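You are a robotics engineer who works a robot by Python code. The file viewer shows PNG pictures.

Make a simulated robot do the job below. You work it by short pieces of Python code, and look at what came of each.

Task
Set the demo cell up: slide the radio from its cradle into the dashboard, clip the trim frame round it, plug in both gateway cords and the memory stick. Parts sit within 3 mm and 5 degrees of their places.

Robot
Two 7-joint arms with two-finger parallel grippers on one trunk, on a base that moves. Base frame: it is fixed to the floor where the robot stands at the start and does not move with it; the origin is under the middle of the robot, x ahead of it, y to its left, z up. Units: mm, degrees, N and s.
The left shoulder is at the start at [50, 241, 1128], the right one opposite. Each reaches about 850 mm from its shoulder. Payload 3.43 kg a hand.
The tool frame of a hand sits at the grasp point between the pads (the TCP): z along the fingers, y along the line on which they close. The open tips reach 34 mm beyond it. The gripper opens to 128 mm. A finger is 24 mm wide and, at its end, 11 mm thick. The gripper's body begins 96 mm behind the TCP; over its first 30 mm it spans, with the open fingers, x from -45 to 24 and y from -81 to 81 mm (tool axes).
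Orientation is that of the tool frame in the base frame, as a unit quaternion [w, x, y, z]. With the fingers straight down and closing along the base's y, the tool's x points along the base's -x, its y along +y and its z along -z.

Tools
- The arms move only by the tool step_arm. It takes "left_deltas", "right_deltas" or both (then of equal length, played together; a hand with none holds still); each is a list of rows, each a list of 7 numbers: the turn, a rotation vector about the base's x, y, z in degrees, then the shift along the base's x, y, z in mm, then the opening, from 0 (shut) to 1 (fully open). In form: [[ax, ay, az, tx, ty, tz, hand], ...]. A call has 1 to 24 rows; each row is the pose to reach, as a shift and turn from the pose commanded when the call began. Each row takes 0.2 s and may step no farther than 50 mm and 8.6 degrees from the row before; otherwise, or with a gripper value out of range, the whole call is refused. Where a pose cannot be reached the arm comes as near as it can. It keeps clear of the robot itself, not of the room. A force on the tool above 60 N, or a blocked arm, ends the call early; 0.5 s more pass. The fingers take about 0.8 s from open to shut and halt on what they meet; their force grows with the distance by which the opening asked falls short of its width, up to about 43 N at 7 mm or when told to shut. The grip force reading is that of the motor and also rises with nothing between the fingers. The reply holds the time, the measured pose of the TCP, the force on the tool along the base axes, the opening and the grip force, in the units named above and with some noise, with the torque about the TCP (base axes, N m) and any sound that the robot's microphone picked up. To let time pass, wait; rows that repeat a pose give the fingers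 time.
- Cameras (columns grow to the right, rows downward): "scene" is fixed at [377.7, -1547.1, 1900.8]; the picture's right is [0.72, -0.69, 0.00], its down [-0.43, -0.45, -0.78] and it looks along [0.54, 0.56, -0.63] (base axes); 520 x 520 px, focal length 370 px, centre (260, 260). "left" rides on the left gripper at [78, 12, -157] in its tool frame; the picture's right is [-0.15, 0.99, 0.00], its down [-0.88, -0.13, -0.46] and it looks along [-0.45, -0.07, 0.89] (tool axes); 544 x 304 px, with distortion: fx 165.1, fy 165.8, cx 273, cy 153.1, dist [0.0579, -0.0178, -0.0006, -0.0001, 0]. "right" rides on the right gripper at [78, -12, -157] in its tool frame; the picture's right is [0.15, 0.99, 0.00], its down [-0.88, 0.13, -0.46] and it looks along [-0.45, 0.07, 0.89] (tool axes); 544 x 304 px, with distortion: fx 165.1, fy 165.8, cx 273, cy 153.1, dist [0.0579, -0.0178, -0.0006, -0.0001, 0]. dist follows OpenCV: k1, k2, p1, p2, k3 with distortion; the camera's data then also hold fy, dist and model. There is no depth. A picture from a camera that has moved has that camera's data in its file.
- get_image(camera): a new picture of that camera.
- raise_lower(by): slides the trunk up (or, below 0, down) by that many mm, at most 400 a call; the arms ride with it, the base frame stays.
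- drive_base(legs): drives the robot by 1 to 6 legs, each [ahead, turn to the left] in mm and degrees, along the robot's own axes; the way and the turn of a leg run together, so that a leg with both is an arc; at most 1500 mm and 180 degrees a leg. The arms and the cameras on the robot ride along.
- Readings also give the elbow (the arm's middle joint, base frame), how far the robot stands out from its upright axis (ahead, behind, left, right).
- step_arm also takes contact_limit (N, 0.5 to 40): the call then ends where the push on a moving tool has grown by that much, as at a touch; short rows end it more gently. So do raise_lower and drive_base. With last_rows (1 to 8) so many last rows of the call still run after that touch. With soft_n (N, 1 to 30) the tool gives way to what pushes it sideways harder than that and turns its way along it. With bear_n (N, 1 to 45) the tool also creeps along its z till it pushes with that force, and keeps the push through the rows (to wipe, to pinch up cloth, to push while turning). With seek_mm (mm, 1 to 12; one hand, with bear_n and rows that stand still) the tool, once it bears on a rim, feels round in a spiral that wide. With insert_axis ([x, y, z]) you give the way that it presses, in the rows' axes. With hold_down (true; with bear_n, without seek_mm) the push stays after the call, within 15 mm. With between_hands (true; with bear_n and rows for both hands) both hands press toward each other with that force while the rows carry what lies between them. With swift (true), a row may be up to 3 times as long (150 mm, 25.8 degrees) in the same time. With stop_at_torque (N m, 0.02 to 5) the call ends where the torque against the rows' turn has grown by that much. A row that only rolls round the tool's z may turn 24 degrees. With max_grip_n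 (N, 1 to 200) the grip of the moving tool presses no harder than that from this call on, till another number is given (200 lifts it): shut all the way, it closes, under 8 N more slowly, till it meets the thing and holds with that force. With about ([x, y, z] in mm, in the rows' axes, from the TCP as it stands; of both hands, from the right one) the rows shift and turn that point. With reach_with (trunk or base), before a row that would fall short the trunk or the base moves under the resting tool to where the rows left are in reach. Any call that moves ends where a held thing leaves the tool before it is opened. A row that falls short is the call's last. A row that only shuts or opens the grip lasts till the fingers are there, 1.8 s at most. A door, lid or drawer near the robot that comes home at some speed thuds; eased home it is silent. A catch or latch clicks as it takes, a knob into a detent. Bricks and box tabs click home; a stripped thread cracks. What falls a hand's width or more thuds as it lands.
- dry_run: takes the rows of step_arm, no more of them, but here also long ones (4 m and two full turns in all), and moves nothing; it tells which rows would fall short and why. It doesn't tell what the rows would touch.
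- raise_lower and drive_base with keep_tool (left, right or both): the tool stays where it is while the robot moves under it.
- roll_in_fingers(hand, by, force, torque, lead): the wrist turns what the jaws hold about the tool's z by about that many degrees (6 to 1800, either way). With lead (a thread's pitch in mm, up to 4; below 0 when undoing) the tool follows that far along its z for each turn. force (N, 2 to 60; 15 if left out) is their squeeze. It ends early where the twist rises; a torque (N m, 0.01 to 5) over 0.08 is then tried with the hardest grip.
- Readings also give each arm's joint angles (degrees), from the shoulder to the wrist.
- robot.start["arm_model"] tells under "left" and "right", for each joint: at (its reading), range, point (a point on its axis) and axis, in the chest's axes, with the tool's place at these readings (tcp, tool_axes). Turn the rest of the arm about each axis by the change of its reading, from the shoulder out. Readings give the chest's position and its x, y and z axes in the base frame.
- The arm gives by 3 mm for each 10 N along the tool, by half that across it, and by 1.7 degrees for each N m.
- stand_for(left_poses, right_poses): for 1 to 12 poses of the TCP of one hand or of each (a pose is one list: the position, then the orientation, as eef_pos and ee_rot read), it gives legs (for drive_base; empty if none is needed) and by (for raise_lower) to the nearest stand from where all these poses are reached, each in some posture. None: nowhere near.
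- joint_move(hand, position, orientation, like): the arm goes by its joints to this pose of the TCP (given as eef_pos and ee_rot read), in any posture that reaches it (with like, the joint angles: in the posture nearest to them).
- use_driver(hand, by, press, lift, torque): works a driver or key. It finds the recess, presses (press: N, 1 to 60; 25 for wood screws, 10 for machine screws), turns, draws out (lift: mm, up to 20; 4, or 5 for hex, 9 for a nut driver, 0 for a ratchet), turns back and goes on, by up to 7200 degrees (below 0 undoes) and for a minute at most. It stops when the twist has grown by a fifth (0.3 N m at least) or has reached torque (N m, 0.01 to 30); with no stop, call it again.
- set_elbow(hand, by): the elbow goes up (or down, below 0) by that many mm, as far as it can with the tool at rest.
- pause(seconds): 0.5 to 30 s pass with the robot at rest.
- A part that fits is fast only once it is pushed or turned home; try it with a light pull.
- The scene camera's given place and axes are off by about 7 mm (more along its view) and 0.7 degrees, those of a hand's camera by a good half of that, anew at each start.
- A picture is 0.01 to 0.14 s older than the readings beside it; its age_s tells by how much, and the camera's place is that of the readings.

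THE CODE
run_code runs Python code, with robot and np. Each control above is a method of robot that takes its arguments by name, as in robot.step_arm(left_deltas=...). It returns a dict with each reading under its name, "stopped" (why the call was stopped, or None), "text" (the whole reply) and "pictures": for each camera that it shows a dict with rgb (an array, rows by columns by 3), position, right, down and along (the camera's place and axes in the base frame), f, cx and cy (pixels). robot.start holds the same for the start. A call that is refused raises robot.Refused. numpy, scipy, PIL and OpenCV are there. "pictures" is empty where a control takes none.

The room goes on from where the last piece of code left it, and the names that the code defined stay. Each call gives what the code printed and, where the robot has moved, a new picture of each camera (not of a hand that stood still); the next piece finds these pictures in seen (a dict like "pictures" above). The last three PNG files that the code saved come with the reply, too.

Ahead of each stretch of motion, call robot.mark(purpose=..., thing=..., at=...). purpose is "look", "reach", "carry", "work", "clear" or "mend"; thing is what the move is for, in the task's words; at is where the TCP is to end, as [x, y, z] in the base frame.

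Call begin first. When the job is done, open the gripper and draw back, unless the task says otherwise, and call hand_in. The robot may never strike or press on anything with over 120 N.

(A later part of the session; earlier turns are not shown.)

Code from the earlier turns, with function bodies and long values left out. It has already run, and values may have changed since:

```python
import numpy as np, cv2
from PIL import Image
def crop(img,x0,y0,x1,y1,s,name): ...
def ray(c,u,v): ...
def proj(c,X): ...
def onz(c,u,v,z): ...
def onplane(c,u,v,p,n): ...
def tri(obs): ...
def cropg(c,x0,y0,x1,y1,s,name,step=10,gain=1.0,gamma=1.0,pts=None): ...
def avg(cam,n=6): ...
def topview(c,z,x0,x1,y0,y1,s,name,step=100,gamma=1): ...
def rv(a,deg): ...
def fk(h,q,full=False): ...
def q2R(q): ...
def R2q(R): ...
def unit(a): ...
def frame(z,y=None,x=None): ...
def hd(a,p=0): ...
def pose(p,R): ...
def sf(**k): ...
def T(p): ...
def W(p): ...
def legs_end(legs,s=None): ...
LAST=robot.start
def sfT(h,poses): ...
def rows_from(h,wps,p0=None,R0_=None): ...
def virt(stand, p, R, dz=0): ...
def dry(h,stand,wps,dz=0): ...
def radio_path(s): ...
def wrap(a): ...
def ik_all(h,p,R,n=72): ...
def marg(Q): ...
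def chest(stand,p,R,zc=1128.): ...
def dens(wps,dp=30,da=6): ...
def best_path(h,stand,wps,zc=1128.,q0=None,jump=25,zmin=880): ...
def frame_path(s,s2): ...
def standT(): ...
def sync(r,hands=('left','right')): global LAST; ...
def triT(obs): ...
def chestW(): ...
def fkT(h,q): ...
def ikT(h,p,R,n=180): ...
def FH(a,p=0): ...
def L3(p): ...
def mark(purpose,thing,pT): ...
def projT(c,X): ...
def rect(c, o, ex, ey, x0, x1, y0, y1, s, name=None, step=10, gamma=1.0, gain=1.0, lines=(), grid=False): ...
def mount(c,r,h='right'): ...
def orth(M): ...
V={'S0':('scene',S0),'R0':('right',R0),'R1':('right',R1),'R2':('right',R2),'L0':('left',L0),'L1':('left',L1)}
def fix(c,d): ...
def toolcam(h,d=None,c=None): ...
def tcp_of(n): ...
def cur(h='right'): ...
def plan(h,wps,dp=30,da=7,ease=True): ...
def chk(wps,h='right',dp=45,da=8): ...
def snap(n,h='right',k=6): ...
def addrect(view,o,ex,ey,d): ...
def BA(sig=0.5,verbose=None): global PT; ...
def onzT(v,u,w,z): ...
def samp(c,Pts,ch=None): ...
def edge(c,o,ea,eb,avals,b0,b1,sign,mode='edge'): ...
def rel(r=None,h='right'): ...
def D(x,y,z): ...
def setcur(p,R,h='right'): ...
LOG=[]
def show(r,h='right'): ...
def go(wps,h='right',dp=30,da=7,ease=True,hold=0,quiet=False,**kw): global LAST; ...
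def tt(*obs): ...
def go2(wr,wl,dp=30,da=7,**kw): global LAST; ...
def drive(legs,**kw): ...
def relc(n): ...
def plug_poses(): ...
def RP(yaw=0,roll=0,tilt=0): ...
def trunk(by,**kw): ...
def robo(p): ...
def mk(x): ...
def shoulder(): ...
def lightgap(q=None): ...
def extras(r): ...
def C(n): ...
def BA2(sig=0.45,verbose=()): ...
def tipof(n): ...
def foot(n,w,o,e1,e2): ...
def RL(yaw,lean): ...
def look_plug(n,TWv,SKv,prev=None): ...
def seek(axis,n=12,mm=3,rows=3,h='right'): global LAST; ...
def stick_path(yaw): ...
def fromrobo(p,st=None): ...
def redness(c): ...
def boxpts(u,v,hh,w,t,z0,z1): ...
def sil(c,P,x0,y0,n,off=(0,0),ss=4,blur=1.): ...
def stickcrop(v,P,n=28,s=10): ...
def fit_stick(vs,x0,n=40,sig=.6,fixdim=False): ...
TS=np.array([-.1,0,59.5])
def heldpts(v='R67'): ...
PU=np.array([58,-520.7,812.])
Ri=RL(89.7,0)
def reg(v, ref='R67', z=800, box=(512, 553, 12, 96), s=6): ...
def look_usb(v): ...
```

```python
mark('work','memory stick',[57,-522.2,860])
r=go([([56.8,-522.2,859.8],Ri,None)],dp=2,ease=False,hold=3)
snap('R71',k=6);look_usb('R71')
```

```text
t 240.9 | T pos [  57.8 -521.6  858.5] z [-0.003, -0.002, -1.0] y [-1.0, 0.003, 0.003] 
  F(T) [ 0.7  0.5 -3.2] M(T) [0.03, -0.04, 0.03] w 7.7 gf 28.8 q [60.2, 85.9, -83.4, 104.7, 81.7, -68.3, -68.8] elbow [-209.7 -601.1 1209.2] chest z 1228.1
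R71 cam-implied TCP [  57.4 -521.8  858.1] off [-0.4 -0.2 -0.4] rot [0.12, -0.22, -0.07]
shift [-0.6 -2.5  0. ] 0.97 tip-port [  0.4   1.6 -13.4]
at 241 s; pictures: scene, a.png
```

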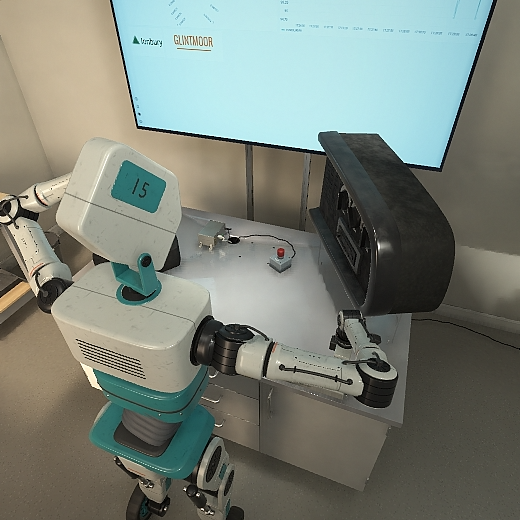

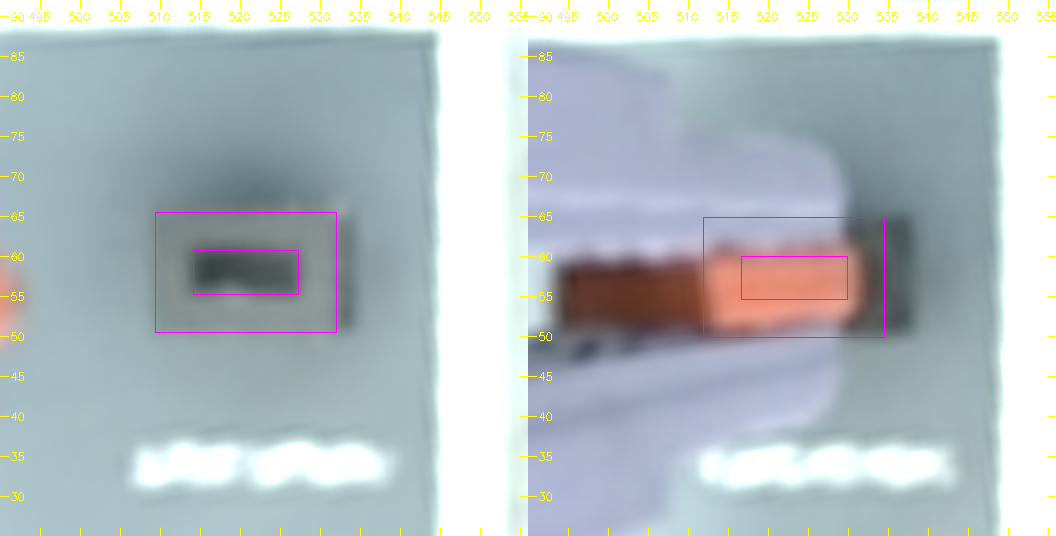

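```python
pe=[10,-380,1020]
mark('clear','memory stick',pe)
q=np.array([56.8,-522.2,857.8])
wp=[(q+[0,0,50],Ri,44),(pe,RL(70,0),90)]
chk(wp)
r=go([(q,Ri,None),(q,Ri,36)],dp=3,ease=False,hold=1,max_grip_n=200)
print(r['right_width'])
if r['right_width']>25:
    r=go(wp,dp=25)
snap('R72',k=10);snap('L72','left',10);snap('S72','scene',10)
P=np.vstack([boxpts(57.4,-522.3,90,16.4,8,811,851.5),boxpts(57.4,-522.3,90,22,15,800,811)])
Image.fromarray(np.hstack([stickcrop(v,P,36,10) for v in ('R72','L72','S72')])).save('a.png')
cropg(C('S72'),180,130,460,330,4,'b.png',step=20,gamma=.7)
```

```text
every row is in reach
t 241.5 | T pos [  57.5 -521.9  856.6] z [-0.001, -0.003, -1.0] y [-1.0, 0.003, 0.001] 
  F(T) [-0.5  0.2  0.7] M(T) [0.0, 0.0, -0.02] w 35.9 gf 0.0 q [60.1, 86.0, -83.5, 104.6, 81.6, -68.0, -68.9] elbow [-206.9 -601.7 1210.9] chest z 1228.2
35.9
t 244.0 | T pos [  10.9 -379.6 1020.3] z [0.004, 0.002, -1.0] y [-0.94, 0.342, -0.003] 
  F(T) [-0.6 -0.4 -0.3] M(T) [-0.01, -0.04, 0.0] w 89.9 gf 0.0 q [73.2, 83.7, -65.7, 134.2, 93.9, -96.5, -19.1] elbow [-192.4 -597.3 1217.8] chest z 1228.2
R72 cam-implied TCP [  10.6 -379.9 1020.9] off [-0.2 -0.4  0.6] rot [0.06, -0.05, -0.16]
L72 cam-implied TCP [   6.   188.1 1231.5] off [ 0.9  0.9 -1.3] rot [0.06, -0.08, -0.11]
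at 244 s; pictures: scene, right, a.png, b.png
```

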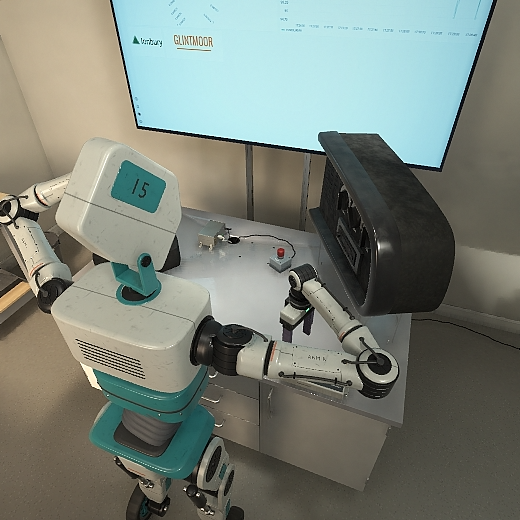

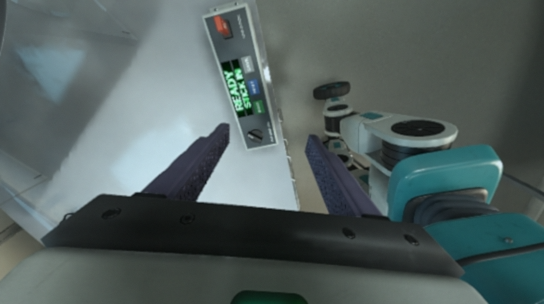

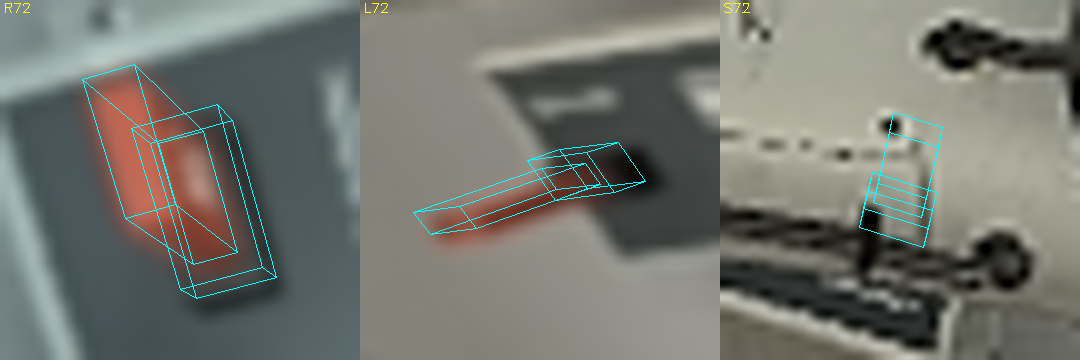

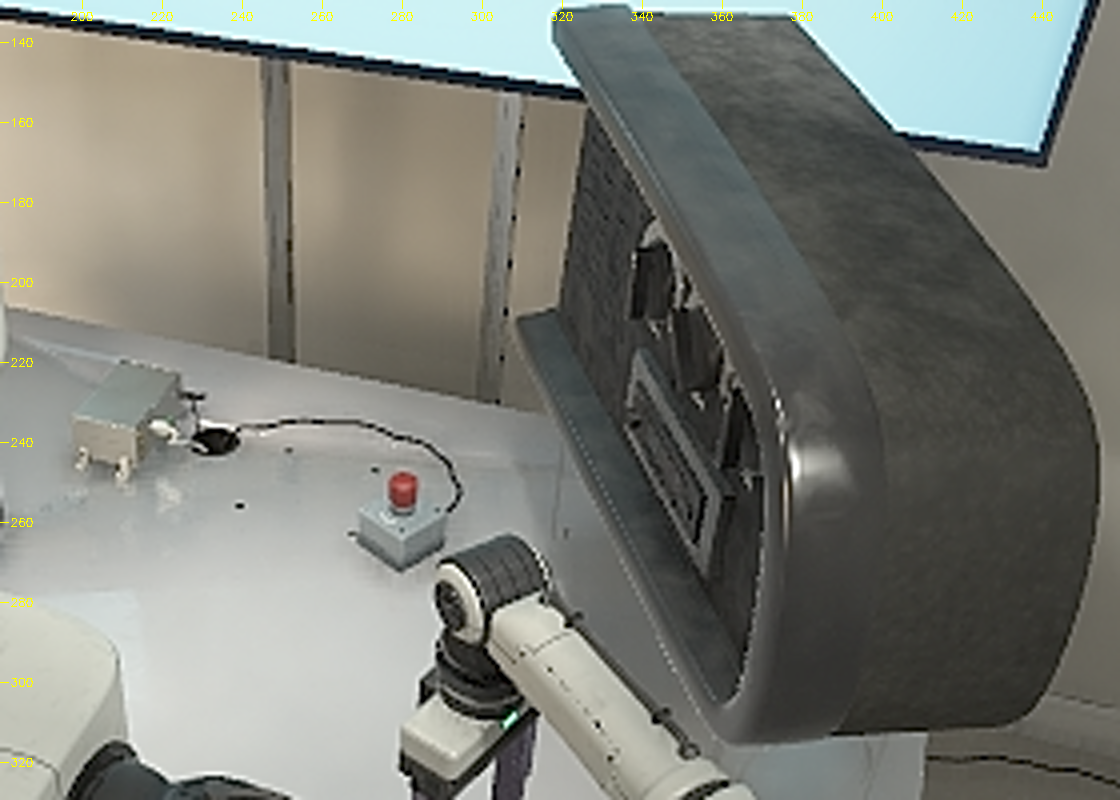

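```python
sv=[k for k,v in V.items() if v[0]=='scene'];print(sv)
ref=[k for k in sv if k not in ('S60','S61','S63','S67','S72')][-1]
def cr(n,b,s): 
    a=C(n).get('f32',C(n)['rgb']).astype(np.float32)[b[1]:b[3],b[0]:b[2]]/255
    return (255*np.clip(cv2.resize(a,None,fx=s,fy=s,interpolation=cv2.INTER_CUBIC),0,1)**.7).astype(np.uint8)
Image.fromarray(np.vstack([np.hstack([cr(n,(322,212,372,280),7) for n in (ref,'S61','S72')]),np.hstack([cr(n,(194,214,244,256),7) for n in ('S0','S61','S72')])])).save('a.png')
print(ref,LAST['text'][-400:])
for i,r in enumerate(LOG):
    if r.get('stopped') or 'heard' in r: print(i,r['time_s'],r.get('heard'),(r.get('stopped') or '')[:130],r.get('stops so far'))
```

```text
['S0', 'S6', 'S7', 'S9', 'S11', 'S12', 'S15', 'S16', 'S17', 'S19', 'S23', 'S24', 'S26', 'S28', 'S29', 'S30', 'S32', 'S33', 'S34', 'S36', 'S40', 'S43', 'S60', 'S61', 'S63', 'S67', 'S72']
S43 7, 134.2, 93.9, -96.5, -19.1]
right_elbow: [876.6, -1383.8, 1217.8]
right joints allow a turn about the tool's z of: [190.0, -150.0]
trunk travel left (down, up): [-398.0, 4.0]
robot x, y, heading: [543.6, -943.0, 26.0]
stands out: [378.0, 280.0, 550.0, 611.0]
chest position: [543.2, -941.5, 1228.2]
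chest axes: [[0.8969, 0.4422, 0.0001], [-0.4422, 0.8969, 0.0], [-0.0001, 0.0, 1.0]]
stops so far: 1
4 65.3 None stopped in row 6 (right hand): the force on the tool changed by as much as was asked; the commanded pose now lies on the row's lin None
5 67.0 None stopped in row 5 (right hand): the force on the tool changed by as much as was asked; the commanded pose now lies on the row's lin None
12 83.4 None stopped in row 10 (right hand): the force on the tool changed by as much as was asked; the commanded pose now lies on the row's li None
18 97.0 None stopped in row 7 (right hand): the force on the tool changed by as much as was asked; the commanded pose now lies on the row's lin None
20 101.6 snap stopped in row 11 (right hand): the force on the tool changed by as much as was asked; the commanded pose now lies on the row's li None
21 103.6 None stopped in row 8 (right hand): the force on the tool changed by as much as was asked; the commanded pose now lies on the row's lin None
27 129.5 None stopped in leg 1: the robot was blocked (the scanner: something stands in the base's way); the commanded pose is now the measured  1
33 142.8 None stopped in row 10 (right hand): the force on the tool changed by as much as was asked; the commanded pose now lies on the row's li 1
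35 145.0 None stopped in row 3 (right hand): the force on the tool changed by as much as was asked; the commanded pose now lies on the row's lin 1
37 147.4 None stopped in row 5 (right hand): the force on the tool changed by as much as was asked; the commanded pose now lies on the row's lin 1
41 155.8 None stopped in row 10 (right hand): the force on the tool changed by as much as was asked; the commanded pose now lies on the row's li 1
42 157.6 None stopped in row 6 (right hand): the force on the tool changed by as much as was asked; the commanded pose now lies on the row's lin 1
44 163.8 None stopped in row 3 (right hand): it sank and bears again, or is held from two sides; the commanded pose is now the measured one 1
46 168.0 snap stopped in row 13 (right hand): the force on the tool changed by as much as was asked; the commanded pose now lies on the row's li 1
47 169.6 None stopped in row 5 (right hand): the force on the tool changed by as much as was asked; the commanded pose now lies on the row's lin 1
52 178.3 None stopped in row 10 (right hand): the force on the tool changed by as much as was asked; the commanded pose now lies on the row's li 1
56 187.0 None stopped in row 11 (right hand): the force on the tool changed by as much as was asked; the commanded pose now lies on the row's li 1
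57 188.9 None stopped in row 7 (right hand): the force on the tool changed by as much as was asked; the commanded pose now lies on the row's lin 1
58 192.7 None stopped in row 3 (right hand): it sank and bears again, or is held from two sides; the commanded pose is now the measured one 1
59 194.9 snap  1
74 239.4 snap  1
at 244 s; pictures: a.png
```

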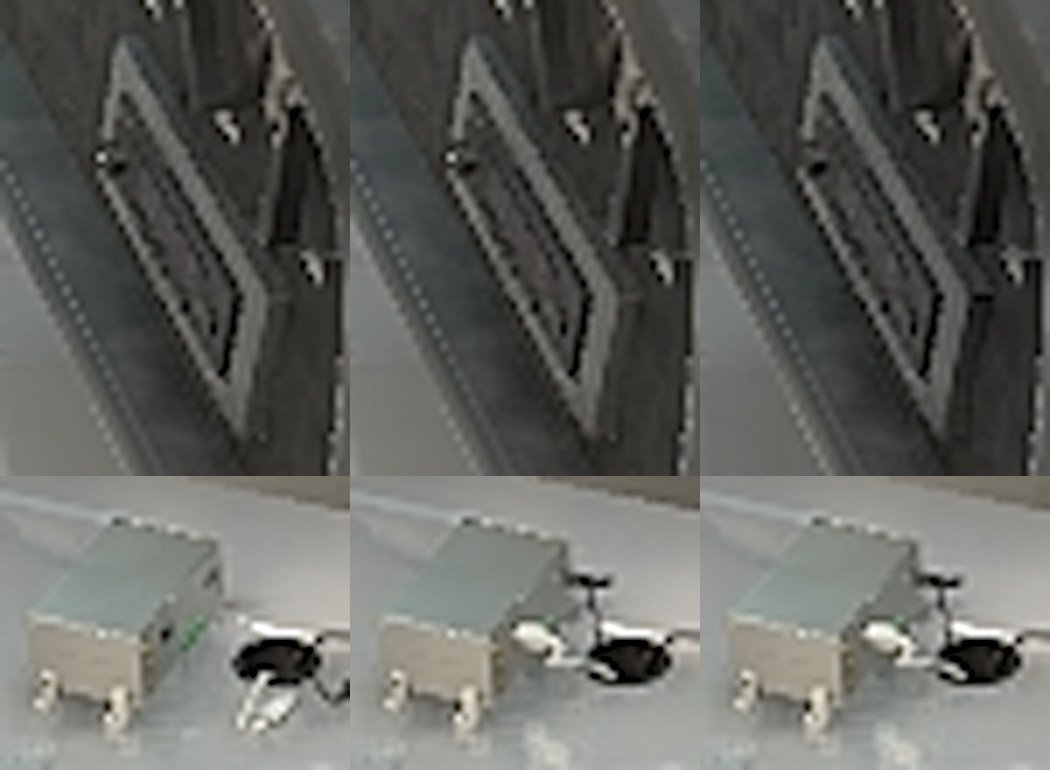

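Request:
hand_in()

```text
Handed in.
```

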